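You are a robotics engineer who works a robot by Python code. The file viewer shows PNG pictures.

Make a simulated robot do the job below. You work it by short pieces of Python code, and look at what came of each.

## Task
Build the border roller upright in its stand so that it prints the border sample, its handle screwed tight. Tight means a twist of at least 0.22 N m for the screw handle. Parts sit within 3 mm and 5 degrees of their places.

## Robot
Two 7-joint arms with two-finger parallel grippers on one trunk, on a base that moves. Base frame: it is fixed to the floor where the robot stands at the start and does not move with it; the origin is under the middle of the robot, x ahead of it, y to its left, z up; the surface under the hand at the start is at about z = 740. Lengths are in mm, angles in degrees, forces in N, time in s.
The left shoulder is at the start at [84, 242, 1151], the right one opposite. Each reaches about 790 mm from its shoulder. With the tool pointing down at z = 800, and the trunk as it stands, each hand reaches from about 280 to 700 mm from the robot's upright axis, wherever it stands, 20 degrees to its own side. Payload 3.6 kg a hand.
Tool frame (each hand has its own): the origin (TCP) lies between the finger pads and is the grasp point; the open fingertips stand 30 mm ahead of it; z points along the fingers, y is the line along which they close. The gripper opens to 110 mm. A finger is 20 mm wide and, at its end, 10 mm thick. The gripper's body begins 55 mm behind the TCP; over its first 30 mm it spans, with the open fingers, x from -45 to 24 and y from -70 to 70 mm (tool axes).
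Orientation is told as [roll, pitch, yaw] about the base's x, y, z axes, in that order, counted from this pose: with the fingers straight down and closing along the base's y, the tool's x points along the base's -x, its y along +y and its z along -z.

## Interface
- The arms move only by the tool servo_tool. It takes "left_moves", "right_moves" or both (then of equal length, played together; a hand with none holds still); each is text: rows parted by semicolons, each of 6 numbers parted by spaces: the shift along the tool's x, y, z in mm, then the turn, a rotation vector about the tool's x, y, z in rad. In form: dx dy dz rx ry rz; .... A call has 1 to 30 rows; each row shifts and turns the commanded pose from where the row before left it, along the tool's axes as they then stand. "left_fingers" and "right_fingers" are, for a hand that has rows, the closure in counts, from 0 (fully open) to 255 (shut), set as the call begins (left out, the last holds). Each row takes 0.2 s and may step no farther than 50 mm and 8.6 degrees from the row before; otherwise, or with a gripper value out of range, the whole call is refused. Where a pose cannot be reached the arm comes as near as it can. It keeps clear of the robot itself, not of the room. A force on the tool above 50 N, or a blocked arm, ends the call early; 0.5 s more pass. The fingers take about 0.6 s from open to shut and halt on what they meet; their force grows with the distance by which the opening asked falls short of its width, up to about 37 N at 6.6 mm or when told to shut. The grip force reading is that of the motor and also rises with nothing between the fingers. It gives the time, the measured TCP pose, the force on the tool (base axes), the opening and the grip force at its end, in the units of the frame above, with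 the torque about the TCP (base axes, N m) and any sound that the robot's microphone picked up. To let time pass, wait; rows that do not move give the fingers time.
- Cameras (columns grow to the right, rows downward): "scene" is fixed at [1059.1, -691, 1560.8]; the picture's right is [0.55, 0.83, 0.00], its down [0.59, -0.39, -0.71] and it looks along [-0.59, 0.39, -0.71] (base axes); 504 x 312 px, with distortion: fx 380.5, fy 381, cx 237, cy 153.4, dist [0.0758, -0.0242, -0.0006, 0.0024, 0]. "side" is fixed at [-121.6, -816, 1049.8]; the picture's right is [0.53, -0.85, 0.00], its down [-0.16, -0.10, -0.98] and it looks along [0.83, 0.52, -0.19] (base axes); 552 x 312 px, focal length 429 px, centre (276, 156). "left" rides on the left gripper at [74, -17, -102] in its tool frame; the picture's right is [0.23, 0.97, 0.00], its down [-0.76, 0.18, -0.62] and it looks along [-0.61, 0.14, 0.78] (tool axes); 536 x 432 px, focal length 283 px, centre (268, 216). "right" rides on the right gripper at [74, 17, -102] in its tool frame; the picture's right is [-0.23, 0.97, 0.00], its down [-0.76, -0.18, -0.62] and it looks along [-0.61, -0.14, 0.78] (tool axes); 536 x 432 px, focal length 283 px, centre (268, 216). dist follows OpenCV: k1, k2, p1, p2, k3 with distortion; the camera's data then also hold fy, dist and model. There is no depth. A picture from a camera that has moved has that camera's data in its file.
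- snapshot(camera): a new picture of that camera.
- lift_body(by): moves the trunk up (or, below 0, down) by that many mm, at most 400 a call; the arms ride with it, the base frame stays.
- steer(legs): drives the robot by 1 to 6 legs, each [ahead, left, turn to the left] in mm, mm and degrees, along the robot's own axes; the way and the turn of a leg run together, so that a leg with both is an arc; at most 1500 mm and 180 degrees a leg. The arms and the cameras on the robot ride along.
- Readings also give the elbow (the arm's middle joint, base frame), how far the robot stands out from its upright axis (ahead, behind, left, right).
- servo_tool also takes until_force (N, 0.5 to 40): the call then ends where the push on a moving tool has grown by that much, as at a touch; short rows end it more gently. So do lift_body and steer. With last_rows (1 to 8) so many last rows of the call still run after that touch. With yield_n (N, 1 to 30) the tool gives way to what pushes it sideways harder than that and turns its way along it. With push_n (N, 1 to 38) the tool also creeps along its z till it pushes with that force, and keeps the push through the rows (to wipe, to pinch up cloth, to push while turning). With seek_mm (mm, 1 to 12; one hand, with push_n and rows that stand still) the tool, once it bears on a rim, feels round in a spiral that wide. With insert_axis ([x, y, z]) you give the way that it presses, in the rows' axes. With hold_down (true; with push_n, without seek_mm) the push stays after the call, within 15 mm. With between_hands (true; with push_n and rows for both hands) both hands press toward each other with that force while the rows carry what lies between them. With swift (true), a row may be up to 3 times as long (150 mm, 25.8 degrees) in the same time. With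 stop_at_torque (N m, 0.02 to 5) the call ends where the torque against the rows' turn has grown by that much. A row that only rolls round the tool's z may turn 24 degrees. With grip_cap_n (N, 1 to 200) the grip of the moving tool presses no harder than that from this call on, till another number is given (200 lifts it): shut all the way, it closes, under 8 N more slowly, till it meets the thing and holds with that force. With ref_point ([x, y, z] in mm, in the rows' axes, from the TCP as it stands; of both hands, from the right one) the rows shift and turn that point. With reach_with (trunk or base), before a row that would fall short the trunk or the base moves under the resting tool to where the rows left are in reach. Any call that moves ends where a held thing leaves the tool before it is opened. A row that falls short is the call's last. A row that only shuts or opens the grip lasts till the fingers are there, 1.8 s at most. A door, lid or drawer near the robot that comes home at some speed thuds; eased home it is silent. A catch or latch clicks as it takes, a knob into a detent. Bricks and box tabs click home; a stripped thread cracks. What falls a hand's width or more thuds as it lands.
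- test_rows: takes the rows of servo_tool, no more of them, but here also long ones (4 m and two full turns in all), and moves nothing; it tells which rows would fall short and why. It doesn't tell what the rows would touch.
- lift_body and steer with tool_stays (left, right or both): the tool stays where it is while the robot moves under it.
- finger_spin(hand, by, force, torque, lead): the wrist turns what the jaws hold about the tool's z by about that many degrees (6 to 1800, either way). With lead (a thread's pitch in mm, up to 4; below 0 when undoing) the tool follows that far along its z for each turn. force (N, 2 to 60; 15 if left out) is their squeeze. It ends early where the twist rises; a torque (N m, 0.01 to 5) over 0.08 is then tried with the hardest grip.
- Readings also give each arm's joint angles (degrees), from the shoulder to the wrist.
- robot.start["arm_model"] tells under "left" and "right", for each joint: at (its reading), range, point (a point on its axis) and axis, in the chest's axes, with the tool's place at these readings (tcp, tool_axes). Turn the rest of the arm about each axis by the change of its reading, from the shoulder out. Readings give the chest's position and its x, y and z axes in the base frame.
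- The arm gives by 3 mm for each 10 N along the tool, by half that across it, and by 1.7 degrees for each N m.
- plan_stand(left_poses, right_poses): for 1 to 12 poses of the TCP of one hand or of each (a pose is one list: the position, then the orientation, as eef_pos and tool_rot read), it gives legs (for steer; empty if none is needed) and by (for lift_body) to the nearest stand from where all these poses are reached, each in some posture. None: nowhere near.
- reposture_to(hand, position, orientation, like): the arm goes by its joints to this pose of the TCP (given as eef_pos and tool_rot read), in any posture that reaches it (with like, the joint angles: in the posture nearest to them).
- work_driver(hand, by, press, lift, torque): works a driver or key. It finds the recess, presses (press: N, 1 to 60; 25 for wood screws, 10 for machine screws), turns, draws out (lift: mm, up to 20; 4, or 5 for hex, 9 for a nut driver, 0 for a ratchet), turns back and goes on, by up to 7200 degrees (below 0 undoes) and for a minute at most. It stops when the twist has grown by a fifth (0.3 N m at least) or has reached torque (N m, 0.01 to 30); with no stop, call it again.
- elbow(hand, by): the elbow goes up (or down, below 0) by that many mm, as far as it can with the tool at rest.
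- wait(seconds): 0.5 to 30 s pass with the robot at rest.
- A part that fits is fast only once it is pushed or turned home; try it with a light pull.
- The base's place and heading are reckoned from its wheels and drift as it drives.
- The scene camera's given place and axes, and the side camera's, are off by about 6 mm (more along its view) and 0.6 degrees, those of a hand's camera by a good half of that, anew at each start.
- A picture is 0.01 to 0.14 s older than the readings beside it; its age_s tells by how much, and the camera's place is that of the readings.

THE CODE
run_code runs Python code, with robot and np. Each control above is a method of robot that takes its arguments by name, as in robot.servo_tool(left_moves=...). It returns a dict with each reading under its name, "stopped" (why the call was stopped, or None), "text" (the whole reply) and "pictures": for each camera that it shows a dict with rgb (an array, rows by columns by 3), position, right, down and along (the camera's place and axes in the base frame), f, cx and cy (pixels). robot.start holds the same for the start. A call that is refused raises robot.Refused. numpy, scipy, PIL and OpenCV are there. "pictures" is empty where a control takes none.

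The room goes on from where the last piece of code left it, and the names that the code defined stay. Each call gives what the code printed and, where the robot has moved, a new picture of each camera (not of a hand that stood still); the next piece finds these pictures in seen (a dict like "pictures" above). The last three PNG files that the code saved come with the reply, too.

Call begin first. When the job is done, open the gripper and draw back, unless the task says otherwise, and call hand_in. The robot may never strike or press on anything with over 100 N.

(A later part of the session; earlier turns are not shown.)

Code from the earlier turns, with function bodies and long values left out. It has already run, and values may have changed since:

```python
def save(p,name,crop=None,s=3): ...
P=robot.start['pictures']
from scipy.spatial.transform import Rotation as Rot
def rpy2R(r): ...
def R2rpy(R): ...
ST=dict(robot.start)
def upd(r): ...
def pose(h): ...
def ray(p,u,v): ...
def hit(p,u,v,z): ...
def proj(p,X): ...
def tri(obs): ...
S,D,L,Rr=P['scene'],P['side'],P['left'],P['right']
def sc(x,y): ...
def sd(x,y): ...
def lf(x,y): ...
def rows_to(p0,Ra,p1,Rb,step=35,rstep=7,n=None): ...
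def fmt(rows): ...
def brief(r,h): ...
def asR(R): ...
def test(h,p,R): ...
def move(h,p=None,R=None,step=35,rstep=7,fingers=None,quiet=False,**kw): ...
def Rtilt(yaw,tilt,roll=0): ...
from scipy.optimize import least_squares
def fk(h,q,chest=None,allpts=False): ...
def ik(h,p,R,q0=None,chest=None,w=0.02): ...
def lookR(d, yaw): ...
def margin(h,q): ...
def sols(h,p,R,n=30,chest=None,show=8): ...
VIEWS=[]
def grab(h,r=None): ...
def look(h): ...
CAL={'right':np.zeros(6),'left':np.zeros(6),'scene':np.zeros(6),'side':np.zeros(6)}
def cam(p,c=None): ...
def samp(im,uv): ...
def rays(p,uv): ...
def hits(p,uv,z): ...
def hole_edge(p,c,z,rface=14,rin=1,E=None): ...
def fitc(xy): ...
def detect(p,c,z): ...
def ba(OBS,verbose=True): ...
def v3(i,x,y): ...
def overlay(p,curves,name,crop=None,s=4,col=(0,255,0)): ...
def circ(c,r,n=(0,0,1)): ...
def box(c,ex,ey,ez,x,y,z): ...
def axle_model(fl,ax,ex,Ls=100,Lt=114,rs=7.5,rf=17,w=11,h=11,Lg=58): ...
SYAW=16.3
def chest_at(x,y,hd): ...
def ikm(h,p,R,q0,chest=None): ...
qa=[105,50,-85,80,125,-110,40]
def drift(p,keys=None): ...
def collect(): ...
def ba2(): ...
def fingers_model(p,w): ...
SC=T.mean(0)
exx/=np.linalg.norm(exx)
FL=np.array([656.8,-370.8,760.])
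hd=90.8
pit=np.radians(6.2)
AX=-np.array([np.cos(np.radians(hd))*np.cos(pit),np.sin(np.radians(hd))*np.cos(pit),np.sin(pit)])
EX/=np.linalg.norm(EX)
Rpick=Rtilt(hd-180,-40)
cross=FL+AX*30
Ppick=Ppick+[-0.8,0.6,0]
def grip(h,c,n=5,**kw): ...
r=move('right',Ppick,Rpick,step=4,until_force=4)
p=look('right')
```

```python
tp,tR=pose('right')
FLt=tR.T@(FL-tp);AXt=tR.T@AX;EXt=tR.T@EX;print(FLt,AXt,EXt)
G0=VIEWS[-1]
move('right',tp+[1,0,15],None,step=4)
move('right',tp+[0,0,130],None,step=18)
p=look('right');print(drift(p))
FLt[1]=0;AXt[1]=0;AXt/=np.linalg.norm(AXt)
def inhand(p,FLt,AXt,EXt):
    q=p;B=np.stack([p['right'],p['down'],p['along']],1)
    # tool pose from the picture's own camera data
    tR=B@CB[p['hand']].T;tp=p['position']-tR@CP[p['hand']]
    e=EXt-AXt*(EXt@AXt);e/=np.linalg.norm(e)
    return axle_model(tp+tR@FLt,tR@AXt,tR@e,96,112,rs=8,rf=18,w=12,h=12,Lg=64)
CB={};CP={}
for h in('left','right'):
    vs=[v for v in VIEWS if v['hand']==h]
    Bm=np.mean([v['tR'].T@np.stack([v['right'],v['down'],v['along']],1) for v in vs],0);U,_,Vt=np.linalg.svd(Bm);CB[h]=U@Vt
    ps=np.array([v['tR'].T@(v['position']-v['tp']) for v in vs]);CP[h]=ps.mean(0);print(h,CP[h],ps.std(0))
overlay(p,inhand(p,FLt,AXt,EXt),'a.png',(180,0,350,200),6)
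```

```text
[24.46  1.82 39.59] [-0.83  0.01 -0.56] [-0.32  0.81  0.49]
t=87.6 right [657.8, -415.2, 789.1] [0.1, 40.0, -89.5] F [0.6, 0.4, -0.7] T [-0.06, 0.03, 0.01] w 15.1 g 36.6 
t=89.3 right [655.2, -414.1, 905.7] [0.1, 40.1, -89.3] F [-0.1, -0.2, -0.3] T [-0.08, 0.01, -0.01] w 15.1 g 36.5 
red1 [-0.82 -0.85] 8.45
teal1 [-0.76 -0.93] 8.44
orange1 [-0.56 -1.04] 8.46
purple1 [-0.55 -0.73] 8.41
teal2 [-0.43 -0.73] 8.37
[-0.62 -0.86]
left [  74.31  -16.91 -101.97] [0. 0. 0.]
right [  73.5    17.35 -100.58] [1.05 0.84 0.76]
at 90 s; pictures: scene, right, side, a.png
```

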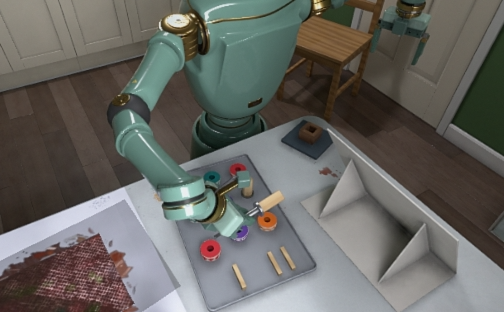

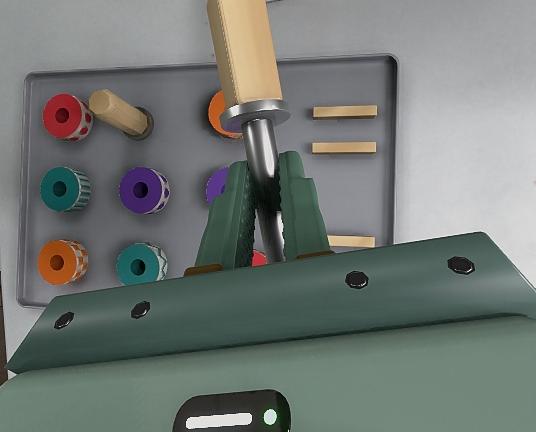

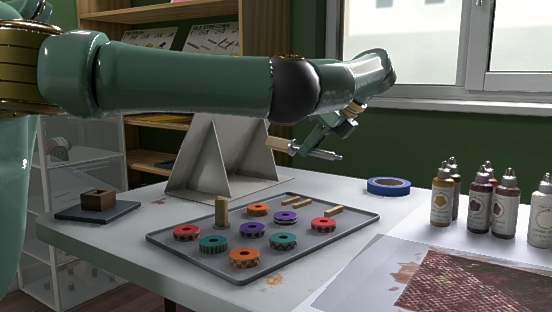

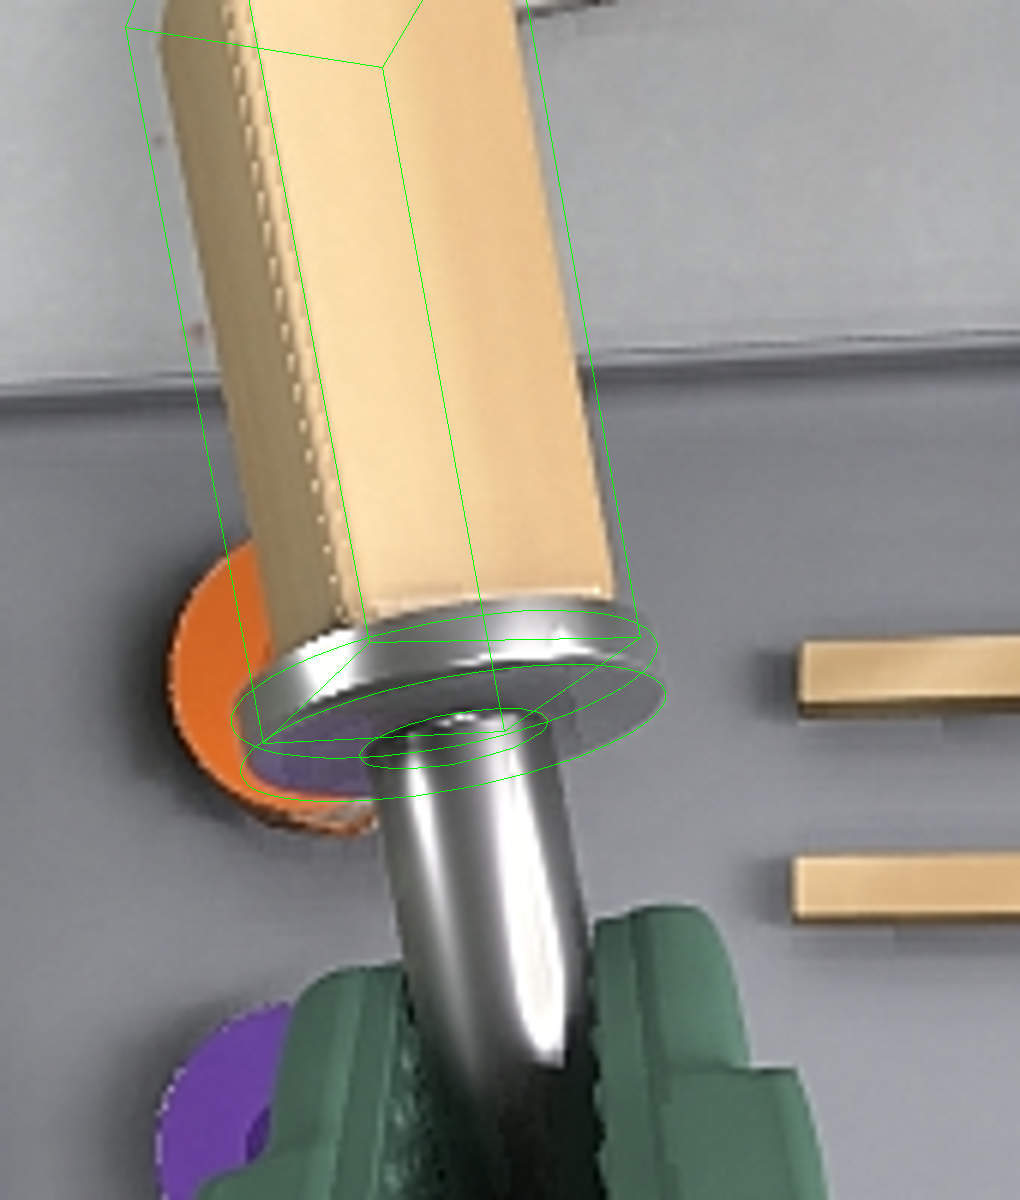

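```python
for i,v in enumerate(VIEWS):
    B=v['tR'].T@np.stack([v['right'],v['down'],v['along']],1)
    U,_,Vt=np.linalg.svd(CB[v['hand']].T@B)
    print(i,v['hand'],v['tR'].T@(v['position']-v['tp']),np.degrees(Rot.from_matrix(U@Vt).as_rotvec()),v['age_s'])
for h in('left','right'):
    v=P[h];tp=np.array(robot.start[h+'_eef_pos']);tR=rpy2R(robot.start[h+'_tool_rot']);print(h,tR.T@(v['position']-tp))
r=robot.snapshot(camera='right');print(r.keys());print(r['pictures']['right']['position'],seen['right']['position'],VIEWS[-1]['position'])
for i in range(3):
    r=upd(robot.wait(seconds=0.5));brief(r,'right');print(robot.snapshot(camera='right')['pictures']['right']['position'])
```

```text
0 right [ 73.31  18.36 -99.87] [ 0.01 -0.04  0.06] 0.029
1 right [  73.65   18.59 -100.  ] [0.03 0.16 0.13] 0.041
2 right [  73.01   17.74 -101.16] [ 0.11  0.03 -0.06] 0.027
3 right [  72.11   17.55 -100.87] [-0.01 -0.12  0.05] 0.047
4 right [  72.59   17.1  -101.47] [-0.01 -0.01 -0.05] 0.049
5 right [  76.15   18.87 -101.37] [-0.11 -0.05  0.07] 0.037
6 right [  74.6    17.75 -100.86] [ 0.1  -0.04 -0.02] 0.023
7 right [  73.22   16.68 -100.72] [-0.13  0.05 -0.09] 0.045
8 right [  72.16   18.14 -101.12] [0.06 0.05 0.01] 0.032
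9 right [  73.14   16.4  -102.16] [ 0.1  -0.03  0.15] 0.035
10 left [  74.31  -16.91 -101.97] [-0. -0. -0.] 0.055
11 right [ 73.23  16.47 -99.93] [ 0.06 -0.    0.07] 0.024
12 right [  74.94   17.74 -101.15] [-0.15 -0.04  0.  ] 0.028
13 right [  72.75   17.11 -100.21] [ 0.04 -0.01 -0.03] 0.049
14 right [  74.47   18.85 -101.14] [ 0.1   0.04 -0.01] 0.025
15 right [  72.22   18.09 -100.08] [ 0.05  0.03 -0.09] 0.029
16 right [ 73.18  15.69 -99.04] [0.11 0.   0.01] 0.048
17 right [ 74.75  16.41 -99.92] [-0.11 -0.03  0.1 ] 0.037
18 right [  71.64   17.14 -101.68] [-0.12 -0.17 -0.03] 0.042
19 right [ 73.47  16.41 -99.17] [-0.09  0.15  0.07] 0.047
20 right [  74.32   16.92 -100.54] [ 0.05 -0.02 -0.01] 0.044
21 right [  74.29   17.09 -100.36] [-0.17  0.08 -0.01] 0.023
22 right [  73.96   17.01 -100.17] [ 0.05  0.04 -0.15] 0.056
23 right [  73.23   16.89 -100.27] [ 0.02 -0.07 -0.16] 0.028
left [  72.55  -16.07 -101.73]
right [  73.88   17.38 -100.64]
dict_keys(['stopped', 'text', 'taken', 'pictures'])
[ 672.8 -423.  1028.7] [ 672.8 -423.  1028.7] [ 672.8 -423.  1028.7]
t=90.3 right [656.0, -414.8, 904.8] [0.1, 40.0, -89.4] F [-0.8, -0.1, -1.4] T [-0.04, -0.02, -0.03] w 15.1 g 37.2 
[ 672.8 -423.  1028.6]
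t=90.8 right [656.0, -414.9, 904.8] [0.1, 40.0, -89.4] F [-1.1, -0.2, -1.0] T [-0.06, 0.0, 0.0] w 15.1 g 36.8 
[ 672.8 -423.  1028.7]
t=91.3 right [656.0, -414.9, 904.8] [0.1, 40.0, -89.4] F [-0.7, -0.3, -1.4] T [-0.05, 0.03, 0.01] w 15.1 g 36.9 
[ 672.8 -423.  1028.7]
at 91 s; pictures: scene, side
```

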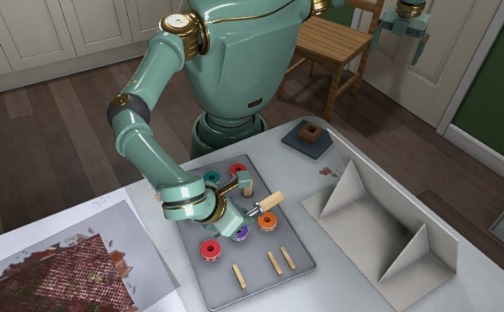

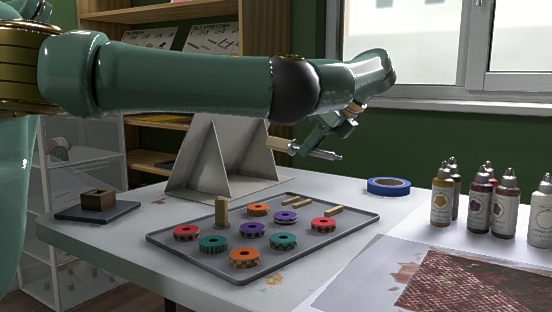

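```python
EST={h:pose(h) for h in('left','right')}
def blend(h,g):
    p,R=EST[h];pm,Rm=pose(h)
    rv=Rot.from_matrix(R.T@Rm).as_rotvec()
    if np.linalg.norm(pm-p)>4 or np.degrees(np.linalg.norm(rv))>1.5: g=1
    EST[h]=(p+g*(pm-p),R@Rot.from_rotvec(rv*g).as_matrix())
def resync():
    for h in EST: EST[h]=pose(h)
LOG=[]
def move(h,p=None,R=None,step=30,rstep=6,fingers=None,quiet=False,g=0.25,**kw):
    p0,Ra=EST[h]
    p=p0 if p is None else np.array(p,float); Rb=Ra if R is None else asR(R)
    rows=rows_to(p0,Ra,p,Rb,step,rstep)
    for i in range(0,len(rows),30):
        a={h+'_moves':fmt(rows[i:i+30])}
        if fingers is not None: a[h+'_fingers']=int(fingers)
        r=upd(robot.servo_tool(**a,**kw));LOG.append(r['text'])
        if r['stopped']: break
    EST[h]=(p,Rb);blend(h,1 if (r['stopped'] or 'push_n' in kw) else g)
    if not quiet or r['stopped'] or 'short' in r['text']: brief(r,h)
    return r
def test(h,p,R):
    p0,Ra=EST[h]; rows=rows_to(p0,Ra,np.array(p,float),asR(R),step=48,rstep=8.4)
    r=robot.test_rows(**{h+'_moves':fmt(rows[:30])}); print(len(rows),r['text']); return r
CP['right']=np.array([73.6,17.2,-100.6])
EXt=Rot.from_rotvec(AXt*np.radians(0)).as_matrix()@EXt;EXt-=AXt*(EXt@AXt);EXt/=np.linalg.norm(EXt)
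def Rput(k):
    a=np.radians(SYAW+90*k);e=np.array([np.cos(a),np.sin(a),0]);z=np.array([0,0,1.])
    return np.stack([e,np.cross(z,e),z],1)@np.stack([EXt,np.cross(AXt,EXt),AXt],1).T
for k in range(4):
    R=Rput(k);pp=np.array([SC[0],SC[1],817])-R@FLt
    print(k,R2rpy(R),pp)
    for base in[(3.6,0,0),(40,-45,0)]:
        ch=chest_at(*base);q,e=ikm('right',pp,R,qa,ch);print('   ',q.round(0),round(e),margin('right',q).min().round(0),fk('right',q,ch,True)[3].round(0))
```

```text
0 [ -0.   -56.2  -38.08] [419.42  11.86 859.35]
    [ 154.  -21. -126.  110.  127.  -87.  170.] 82 2.0 [ 328. -108. 1248.]
    [ 154.  -21. -119.  109.  131.  -90.  170.] 109 2.0 [ 359. -152. 1252.]
1 [  0.   -56.2   51.92] [422.71 -15.22 859.35]
    [ 56.  36. -63. 142.  50. -81.  59.] 7 2.0 [ 303. -403.  854.]
    [ 58.  25. -72. 142.  44. -93.  71.] 12 2.0 [ 361. -393.  838.]
2 [  0.   -56.2  141.92] [449.79 -11.93 859.35]
    [  78.   21.  -63.   86.  156. -115.  -40.] 0 8.0 [ 392. -329.  919.]
    [  75.   17.  -64.   92.  148. -108.  -36.] 0 16.0 [ 427. -351.  904.]
3 [  -0.    -56.2  -128.08] [446.5   15.15 859.35]
    [ 143.  -13. -145.   93.  162.  -78.  170.] 275 2.0 [ 377. -156. 1212.]
    [ 148.  -18. -145.  101.  162.  -67.  170.] 294 2.0 [ 393. -173. 1226.]
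at 91 s; pictures: none, as the robot has not moved
```

```python
move('right',[600,-430,930],Rtilt(-60,-25))
move('right',[560,-410,930],Rtilt(-10,0));print(ST['right_joint angles'])
r=upd(robot.steer(legs=[[-40,45,0]]));resync();brief(r,'right');print(r['robot x, y, heading'],r['chest position'])
r=upd(robot.lift_body(by=70));resync();brief(r,'right');brief(r,'left');print(r['robot x, y, heading'],r['chest position'],r['right_joint angles'])
R=Rput(1);Pput=np.array([SC[0],SC[1],817])-R@FLt
for dz in(0,60,110):
    q,e=ikm('right',Pput+[0,0,dz],R,qa);print('   ',q.round(0),round(e),margin('right',q).min().round(0),fk('right',q,None,True)[3].round(0))
```

```text
t=93.0 right [599.1, -430.3, 930.9] [0.0, 25.2, -59.7] F [0.9, -0.1, -1.8] T [-0.04, -0.02, 0.0] w 15.1 g 37.3 
t=95.3 right [559.7, -410.1, 930.6] [0.3, 0.0, -9.9] F [-0.2, 0.3, -0.4] T [-0.02, -0.03, 0.05] w 15.1 g 37.2 
[97.0, 63.8, -65.1, 102.2, 140.4, -136.0, 98.4]
t=96.3 right [520.5, -367.1, 929.2] [0.2, 0.3, -9.9] F [-0.4, 0.2, -0.7] T [0.04, 0.0, 0.01] w 15.1 g 37.0 
[0.1, 3.0, 0.1] [104.2, -0.6, 1057.5]
t=97.8 right [520.2, -365.6, 999.6] [0.2, 0.2, -10.0] F [0.5, 0.5, -1.2] T [0.02, -0.02, 0.02] w 15.1 g 37.1 
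t=97.8 left [429.8, 290.2, 1069.2] [-0.3, 0.4, -70.0] F [0.3, -0.5, 0.3] T [0.0, -0.01, 0.0] w 110.1 g 0.0 
[0.1, 3.1, 0.2] [76.9, 0.9, 1125.3] [105.3, 61.3, -82.2, 95.1, 136.6, -125.0, 88.0]
    [ 44.  38. -65. 133.  38. -65.  49.] 0 11.0 [ 246. -411.  906.]
    [ 53.  37. -63. 138.  49. -76.  56.] 0 6.0 [ 279. -409.  931.]
    [ 69.  39. -68. 141.  58. -79.  66.] 0 3.0 [ 319. -415.  988.]
at 98 s; pictures: scene, right, left, side
```

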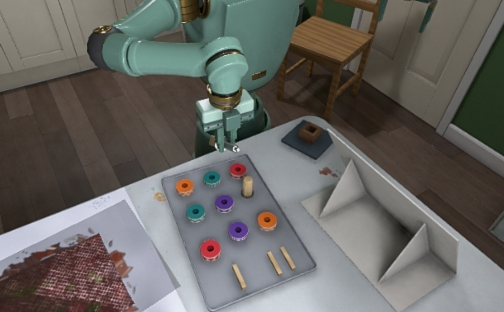

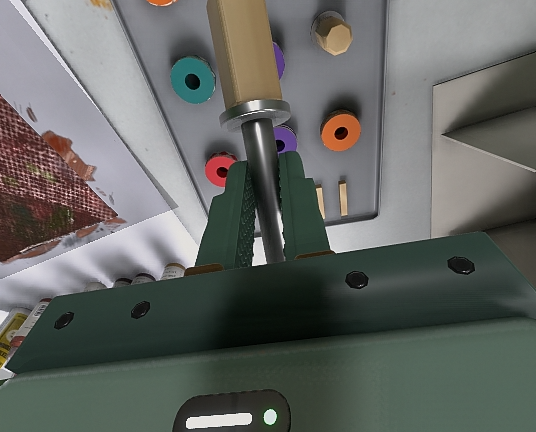

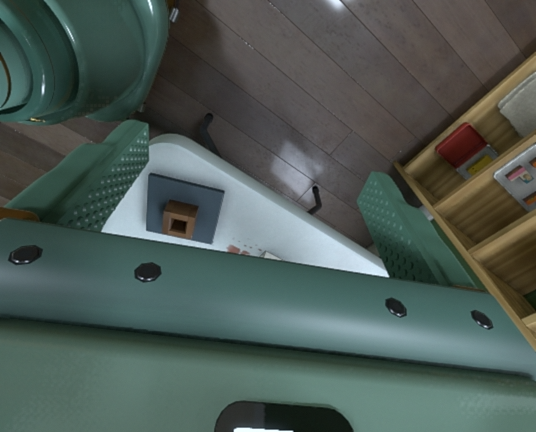

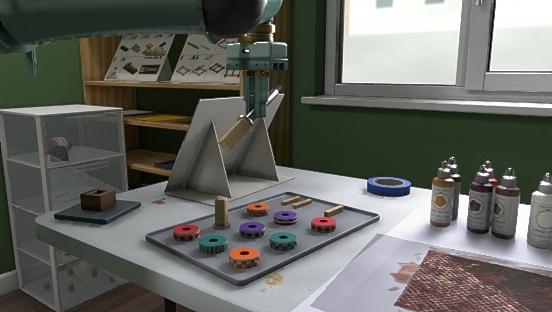

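```python
print('chair legs',hit(S,282,88,0),hit(S,327,118,0),hit(S,355,92,0))
r=upd(robot.steer(legs=[[-40,0,0]]));resync();print(r['robot x, y, heading'],r['chest position'],r['stopped'])
move('right',[470,-330,970],Rtilt(45,0));print(ST['right_joint angles'])
p=look('right');print(drift(p))
move('right',[440,-100,970],Rtilt(52,10));print(ST['right_joint angles'])
test('right',Pput+[0,0,80],Rput(1))
```

```text
chair legs [-607.47  794.52    0.  ] [-191.89  828.43    0.  ] [-291.43 1176.12    0.  ]
[-38.3, 2.4, 0.1] [34.6, -0.6, 1126.8] None
t=101.5 right [469.3, -329.1, 972.3] [0.1, 0.0, 44.9] F [-0.5, 0.4, -1.0] T [0.01, -0.05, -0.01] w 15.1 g 36.8 
[94.7, 59.0, -73.0, 101.1, 133.2, -126.4, 41.2]
red1 [ 0.16 -1.95] 8.3
teal2 [ 0.16 -2.54] 8.36
purple2 [ 0.61 -2.54] 8.3
red2 [ 0.52 -2.7 ] 8.29
[ 0.36 -2.43]
t=104.2 right [436.9, -99.2, 970.7] [-0.1, -10.1, 51.8] F [-0.2, -0.1, -0.6] T [0.0, -0.02, 0.05] w 15.1 g 36.6 
[95.5, 34.2, -75.4, 112.5, 122.2, -113.8, 62.5]
6 every row is in reach
at 104 s; pictures: scene, right, left, side
```

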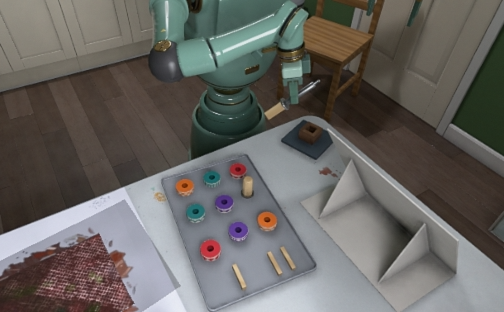

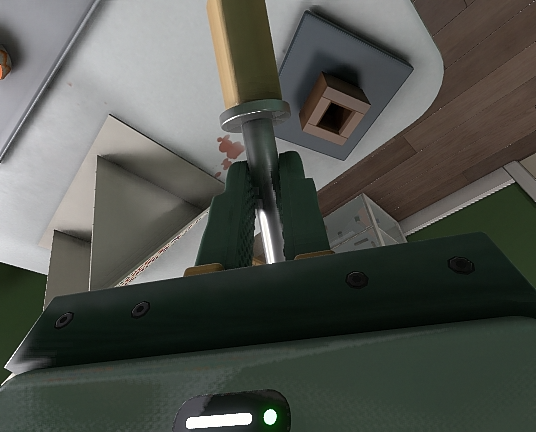

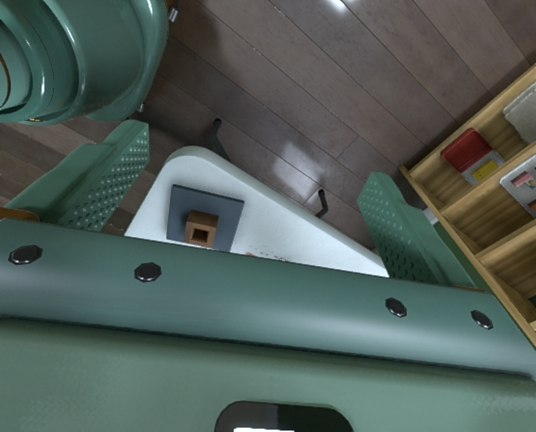

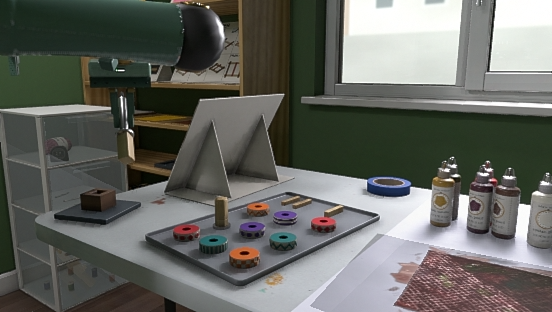

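```python
def stand_model(c,yaw):
    a=np.radians(yaw);e=np.array([np.cos(a),np.sin(a),0]);f=np.array([-e[1],e[0],0]);z=np.array([0,0,1.]);c=np.array(c)
    sq=lambda h,dz:[c+e*h*i+f*h*j+z*dz for i,j in[(1,1),(1,-1),(-1,-1),(-1,1),(1,1)]]
    return [sq(25.7,0),sq(15,0),sq(25.7,-36),sq(64,-36.5)]
p=look('right');iS1=len(VIEWS)-1
overlay(p,stand_model(SC,SYAW),'a.png',(270,0,430,170),7)
a=np.radians(-73.7);Lp=np.array([SC[0]-100*np.cos(a),SC[1]-100*np.sin(a),850])
test('left',[400,200,950],Rtilt(-73.7,20))
move('left',[400,200,950],Rtilt(-73.7,20));p=look('left');iL1=len(VIEWS)-1
overlay(p,stand_model(SC,SYAW),'b.png',(150,50,380,260),5)
test('left',Lp,Rtilt(-73.7,40));print(ST['left_joint angles'])
```

```text
4 every row is in reach
t=106.3 left [401.8, 200.9, 950.6] [0.1, -20.0, -73.6] F [-0.7, -0.6, 0.9] T [-0.02, 0.0, 0.01] w 110.1 g 0.0 
4 every row is in reach
[99.8, 62.6, -86.0, 125.1, 119.4, -86.2, 13.4]
at 107 s; pictures: scene, left, side, a.png, b.png
```

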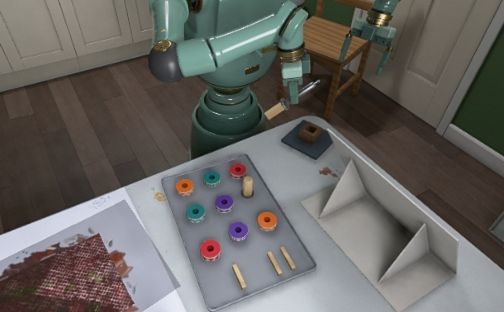

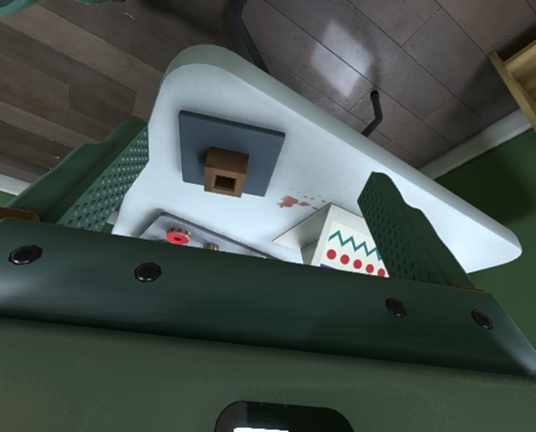

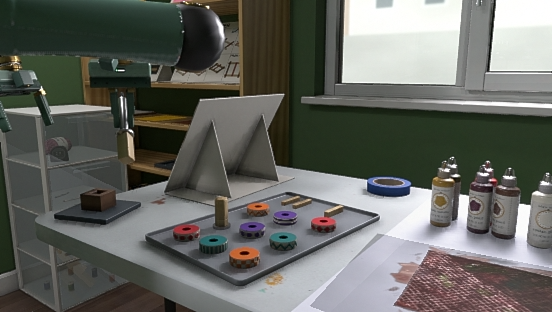

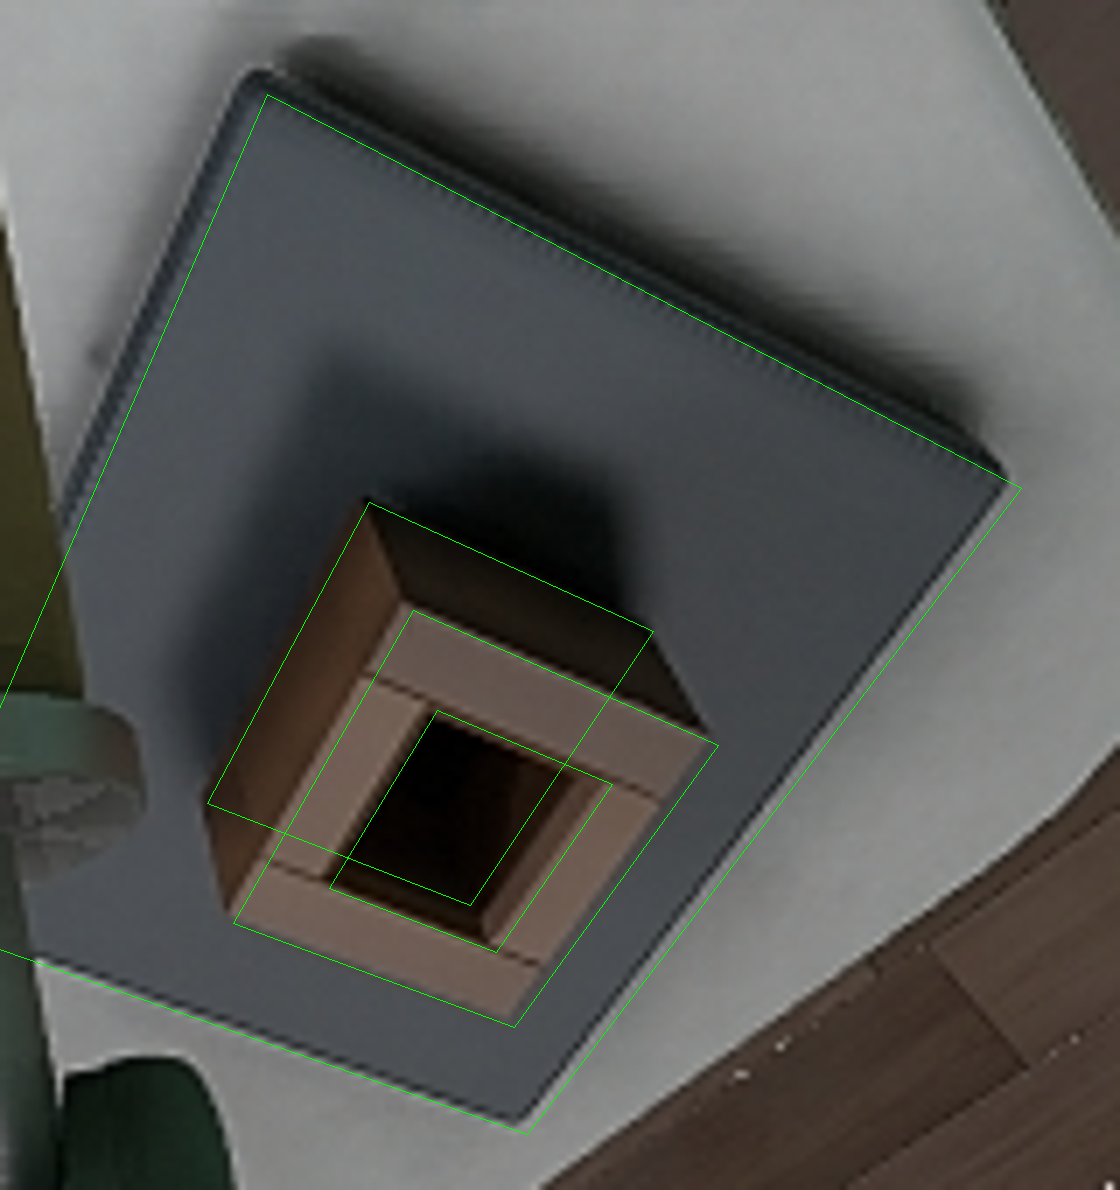

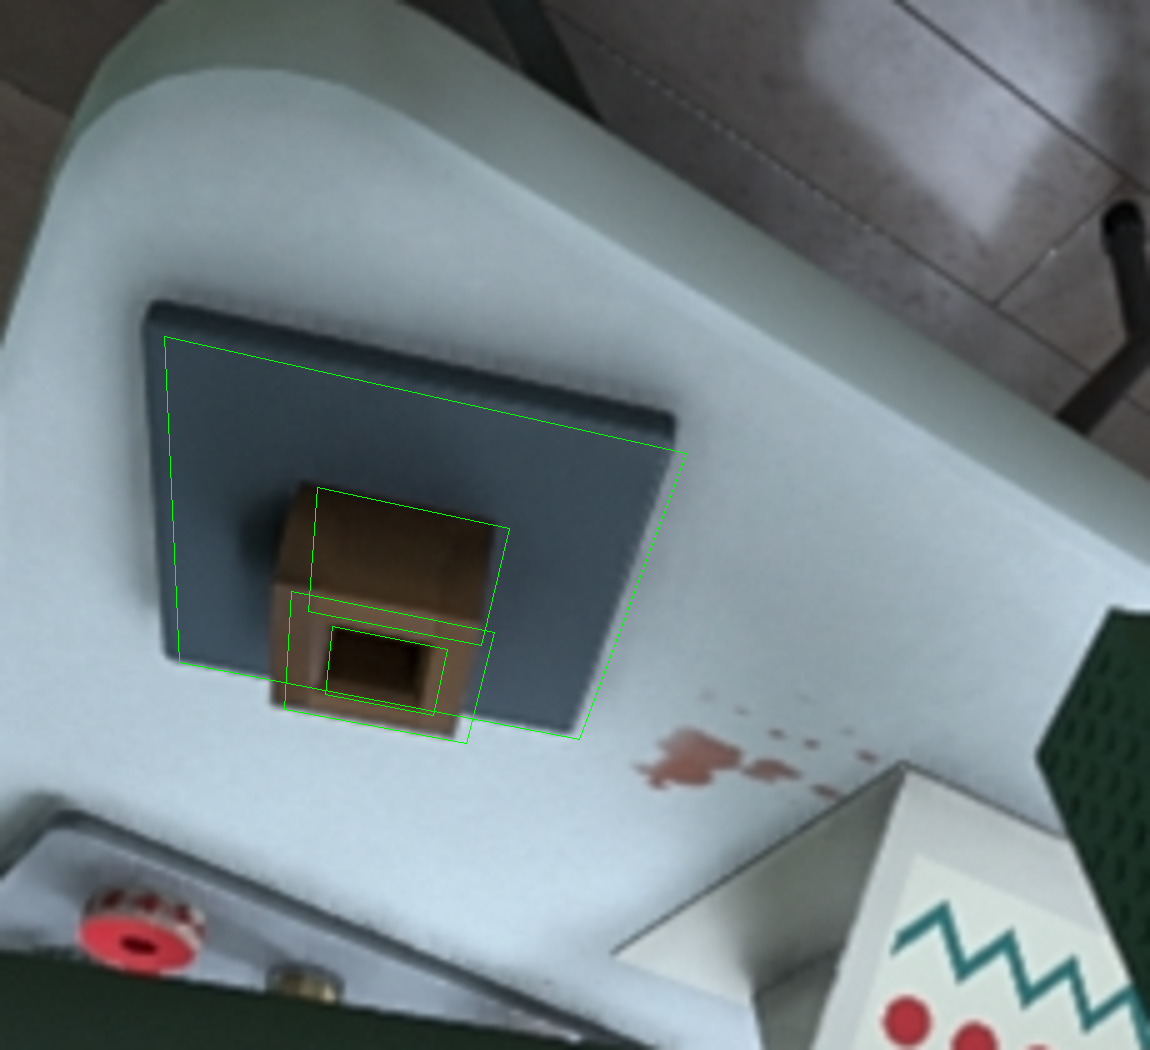

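```python
q=cam(VIEWS[iS1])
cs=np.array([hit(q,270+x/7,y/7,SC[2]) for x,y in[(403,598),(709,737),(507,1018),(227,914)]]);print(cs.mean(0),[np.degrees(np.arctan2(*(cs[(i+1)%4]-cs[i])[1::-1])).round(1) for i in range(4)])
SC0=SC.copy();SC=np.array([SC0[0]+0.3,SC0[1]-2.3,SC0[2]]);print(SC)
Rp=Rput(1);Pput=np.array([SC[0],SC[1],817])-Rp@FLt
move('right',Pput+[0,0,90],Rp,step=20,rstep=5);print(ST['right_joint angles'])
move('right',Pput+[0,0,60],Rp,step=8,until_force=4)
move('left',Lp+[0,0,10],Rtilt(-73.7,40),step=20,rstep=5);print(ST['left_joint angles'])
p=look('left');iL2=len(VIEWS)-1
def held_axle():
    tp,tR=EST['right'];return axle_model(tp+tR@FLt,tR@AXt,tR@EXt,96,112,rs=8,rf=18,w=12,h=12,Lg=64)
overlay(p,stand_model(SC,SYAW)+held_axle(),'a.png',(130,50,380,280),5)
```

```text
[434.32  -2.28 788.74] [np.float64(105.8), np.float64(16.2), np.float64(-73.7), np.float64(-163.1)]
[434.91  -2.33 788.74]
t=109.1 right [421.5, -18.3, 950.7] [-0.3, -56.3, 52.3] F [-0.2, 0.3, -0.9] T [0.01, 0.01, 0.01] w 15.1 g 36.4 
[59.5, 36.0, -59.0, 132.6, 59.2, -75.6, 51.9]
t=110.8 right [421.9, -17.6, 919.8] [-0.2, -56.1, 52.1] F [-0.2, -0.3, -1.0] T [-0.05, 0.02, 0.0] w 15.1 g 36.5 
t=112.7 left [405.6, 96.3, 861.8] [0.1, -39.8, -73.9] F [-0.6, -0.5, -0.5] T [-0.02, 0.02, 0.0] w 110.1 g 0.0 
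[78.9, 53.0, -86.0, 123.0, 87.5, -53.3, 9.2]
at 113 s; pictures: scene, right, left, side, a.png
```

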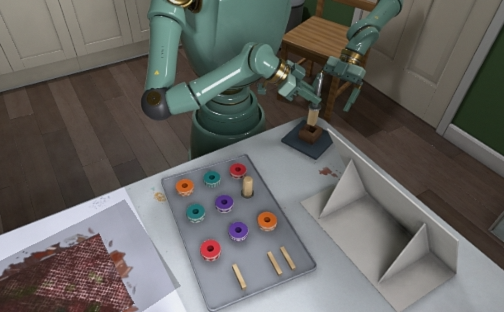

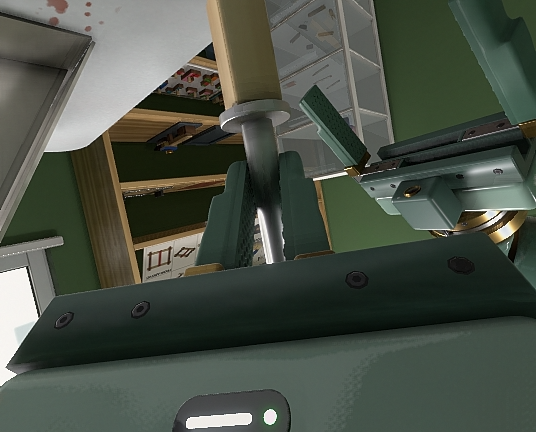

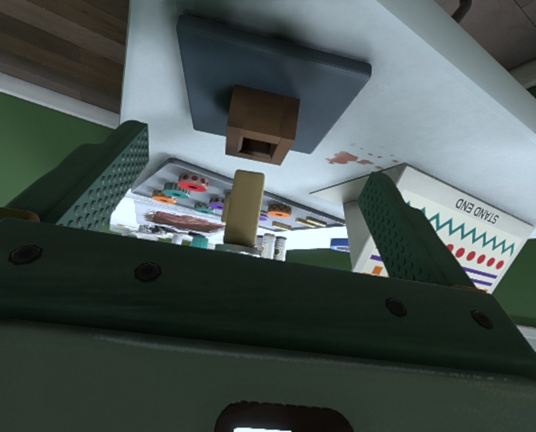

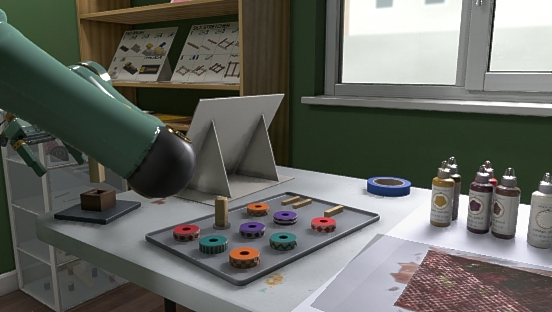

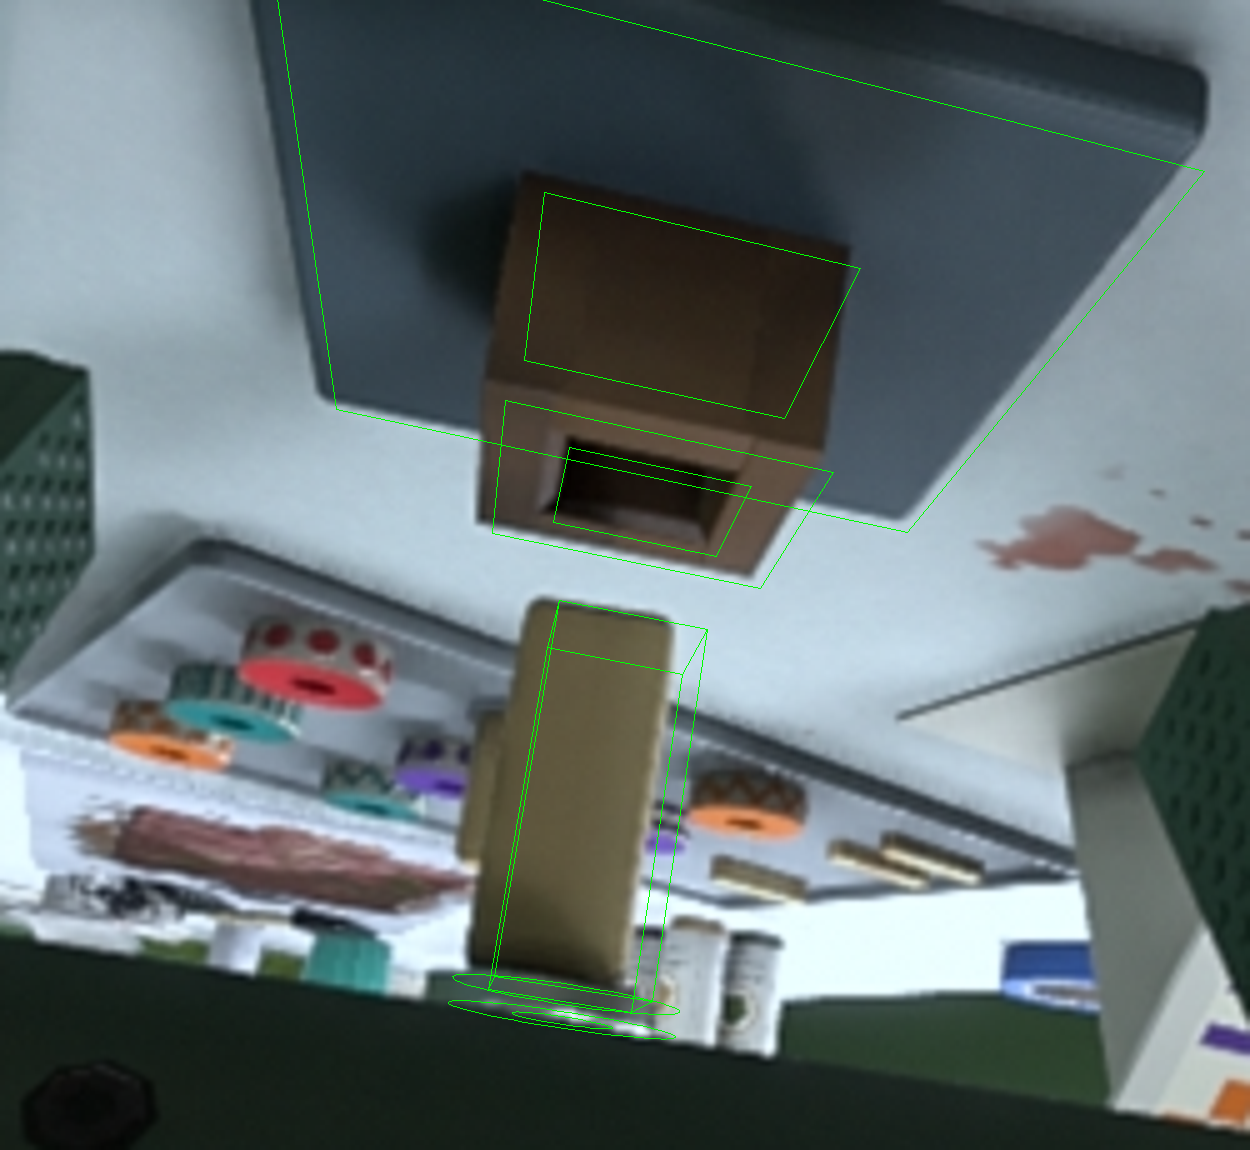

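```python
save(VIEWS[iL2],'b.png',(110,100,170,180),12);save(VIEWS[iL2],'c.png',(340,155,400,235),12)
def spt(h,i,j,dz,c=None):
    c=SC if c is None else c
    a=np.radians(SYAW);e=np.array([np.cos(a),np.sin(a),0]);f=np.array([-e[1],e[0],0]);return c+e*h*i+f*h*j+[0,0,dz]
# (view, 3D, px)
LO=[(iL2,spt(25.7,-1,1,0),(130+485/5,50+378/5)),(iL2,spt(25.7,1,1,0),(130+824/5,50+451/5)),(iL2,spt(25.7,1,-1,0),(130+751/5,50+578/5)),(iL2,spt(25.7,-1,-1,0),(130+476/5,50+522/5)),
(iL2,spt(25.7,-1,1,-36),(130+525/5,50+170/5)),(iL2,spt(25.7,1,1,-36),(130+850/5,50+246/5)),(iL2,spt(64,-1,-1,-36.5),(130+320/5,50+399/5)),(iL2,spt(64,1,-1,-36.5),(130+903/5,50+520/5)),
(iL1,spt(25.7,-1,1,0),(150+273/5,50+582/5)),(iL1,spt(25.7,1,1,0),(150+480/5,50+623/5)),(iL1,spt(25.7,1,-1,0),(150+455/5,50+737/5)),(iL1,spt(25.7,-1,-1,0),(150+270/5,50+703/5)),(iL1,spt(64,-1,-1,-36.5),(150+165/5,50+657/5)),(iL1,spt(64,1,-1,-36.5),(150+571/5,50+734/5))]
for i,X,uv in LO: print(i,proj(cam(VIEWS[i]),X)-uv)
```

```text
27 [4.07 4.52]
27 [1.82 4.25]
27 [1.85 2.18]
27 [3.29 2.39]
27 [3.93 4.54]
27 [2.01 4.5 ]
27 [3.37 2.2 ]
27 [1.   2.46]
26 [3.39 2.95]
26 [2.39 2.87]
26 [1.77 2.23]
26 [2.65 2.2 ]
26 [2.75 2.  ]
26 [1.27 1.88]
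at 113 s; pictures: b.png, c.png
```

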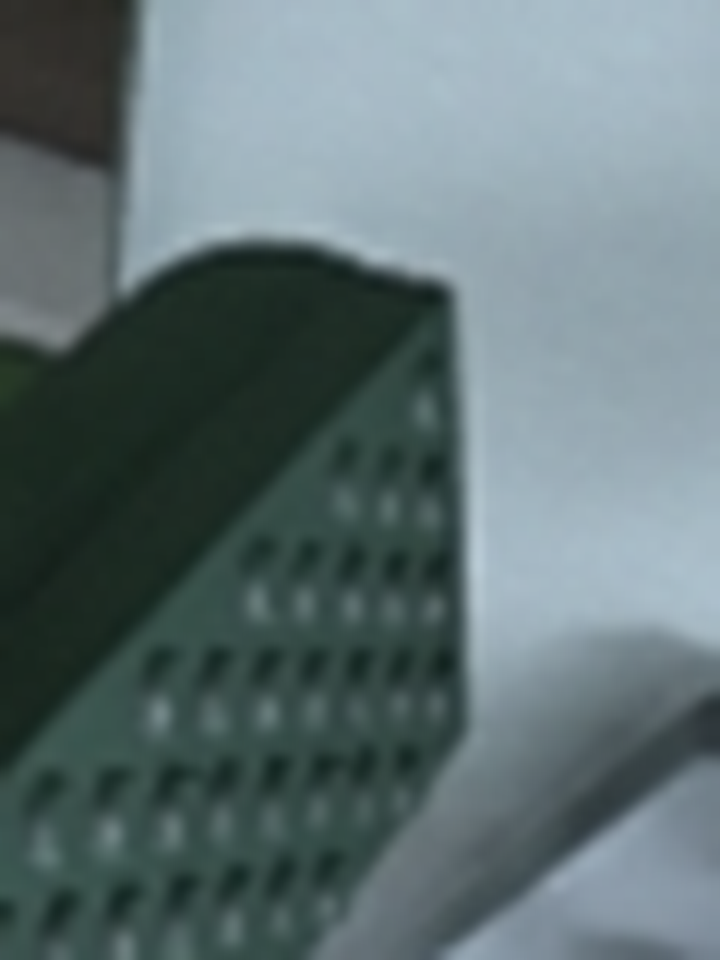

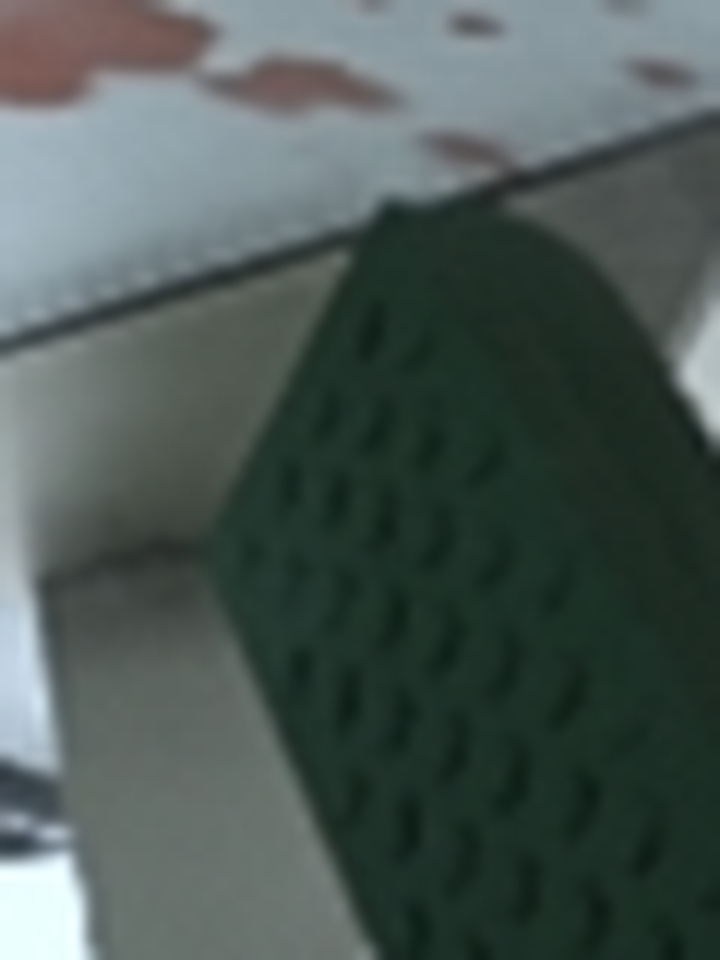

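```python
vs=[v for v in VIEWS if v['hand']=='left']
ps=np.array([v['tR'].T@(v['position']-v['tp']) for v in vs]+[[72.55,-16.07,-101.73],[74,-17,-102],[74,-17,-102]]);CP['left']=ps.mean(0)
Bm=np.mean([v['tR'].T@np.stack([v['right'],v['down'],v['along']],1) for v in vs],0);U,_,Vt=np.linalg.svd(Bm);CB['left']=U@Vt
def toolcam(h,c=None):
    v={'hand':h,'position':CP[h],'f':283.3,'cx':268.,'cy':216.};v['right'],v['down'],v['along']=CB[h].T
    return cam(v,c)
FO=[([10,-55,30],(147.9,123.75)),([-10,-55,30],(149,161.3)),([10,55,30],(372.1,171.5)),([-10,55,30],(357.1,200.4))]
def f(x):
    res=[];tc=toolcam('left',x[:6])
    for X,uv in FO: res+=list((proj(tc,np.array(X,float))-uv)/0.6)
    for i,X,uv in LO:
        q=cam(VIEWS[i],x[:6]);o=x[6:9] if i==iL2 else x[9:12]
        res+=list((proj(q,X+o)-uv)/0.4)
    return np.r_[res,x[:3]/3,x[3:6]/0.4,x[6:]/1.0]
s=least_squares(f,np.zeros(12));print(s.x,np.sqrt(np.mean(s.fun**2)));CAL['left']=s.x[:6];oL=s.x[6:9]
def shift(m,o): return [np.array(c)+o for c in m]
overlay(VIEWS[iL2],shift(stand_model(SC,SYAW)+held_axle(),oL),'a.png',(200,120,320,270),8)
```

```text
[ 2.71  2.39  7.95  0.07 -0.13  0.32  1.19 -1.28  0.58 -0.33  0.35 -0.66] 0.8592885886898886
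at 113 s; pictures: a.png
```

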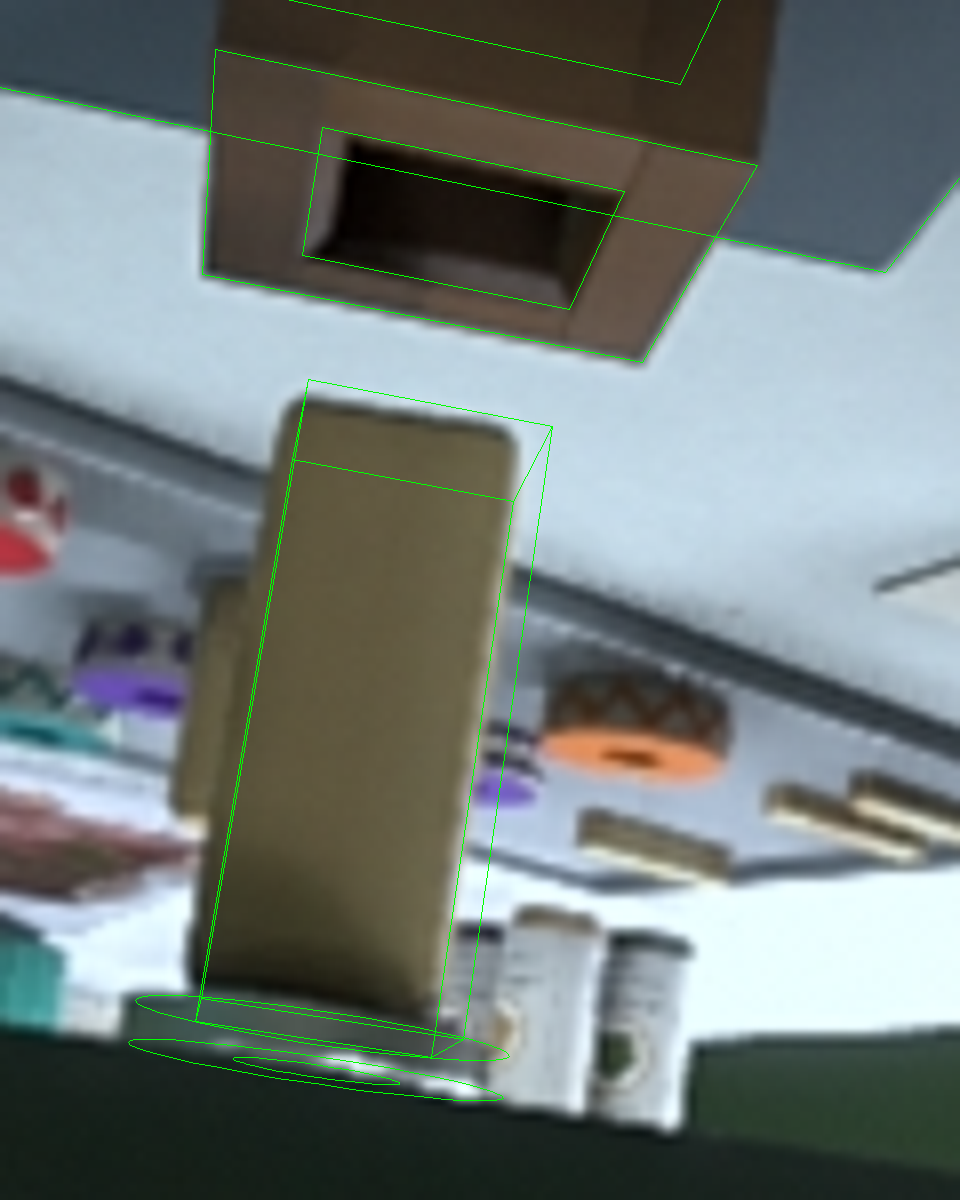

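```python
a=np.radians(-128);Lp2=np.array([SC[0]-105*np.cos(a),SC[1]-105*np.sin(a),865])
move('left',[430,130,870],Rtilt(-95,40),step=20,rstep=5)
test('left',Lp2,Rtilt(-128,42))
move('left',Lp2,Rtilt(-128,42),step=20,rstep=5);print(ST['left_joint angles'])
p=look('left');iL3=len(VIEWS)-1
overlay(p,stand_model(SC,SYAW)+held_axle(),'a.png',(190,80,330,270),6)
```

```text
t=114.5 left [429.6, 130.5, 872.5] [0.1, -40.5, -95.3] F [0.4, 0.2, 0.1] T [-0.01, 0.0, 0.0] w 110.1 g 0.2 
4 every row is in reach
t=116.3 left [498.5, 78.1, 865.6] [-0.2, -41.9, -128.0] F [0.3, 0.3, -0.3] T [0.0, 0.02, 0.04] w 110.1 g 0.0 
[85.0, 23.9, -81.0, 64.4, 149.3, -102.7, -59.8]
at 117 s; pictures: scene, left, side, a.png
```

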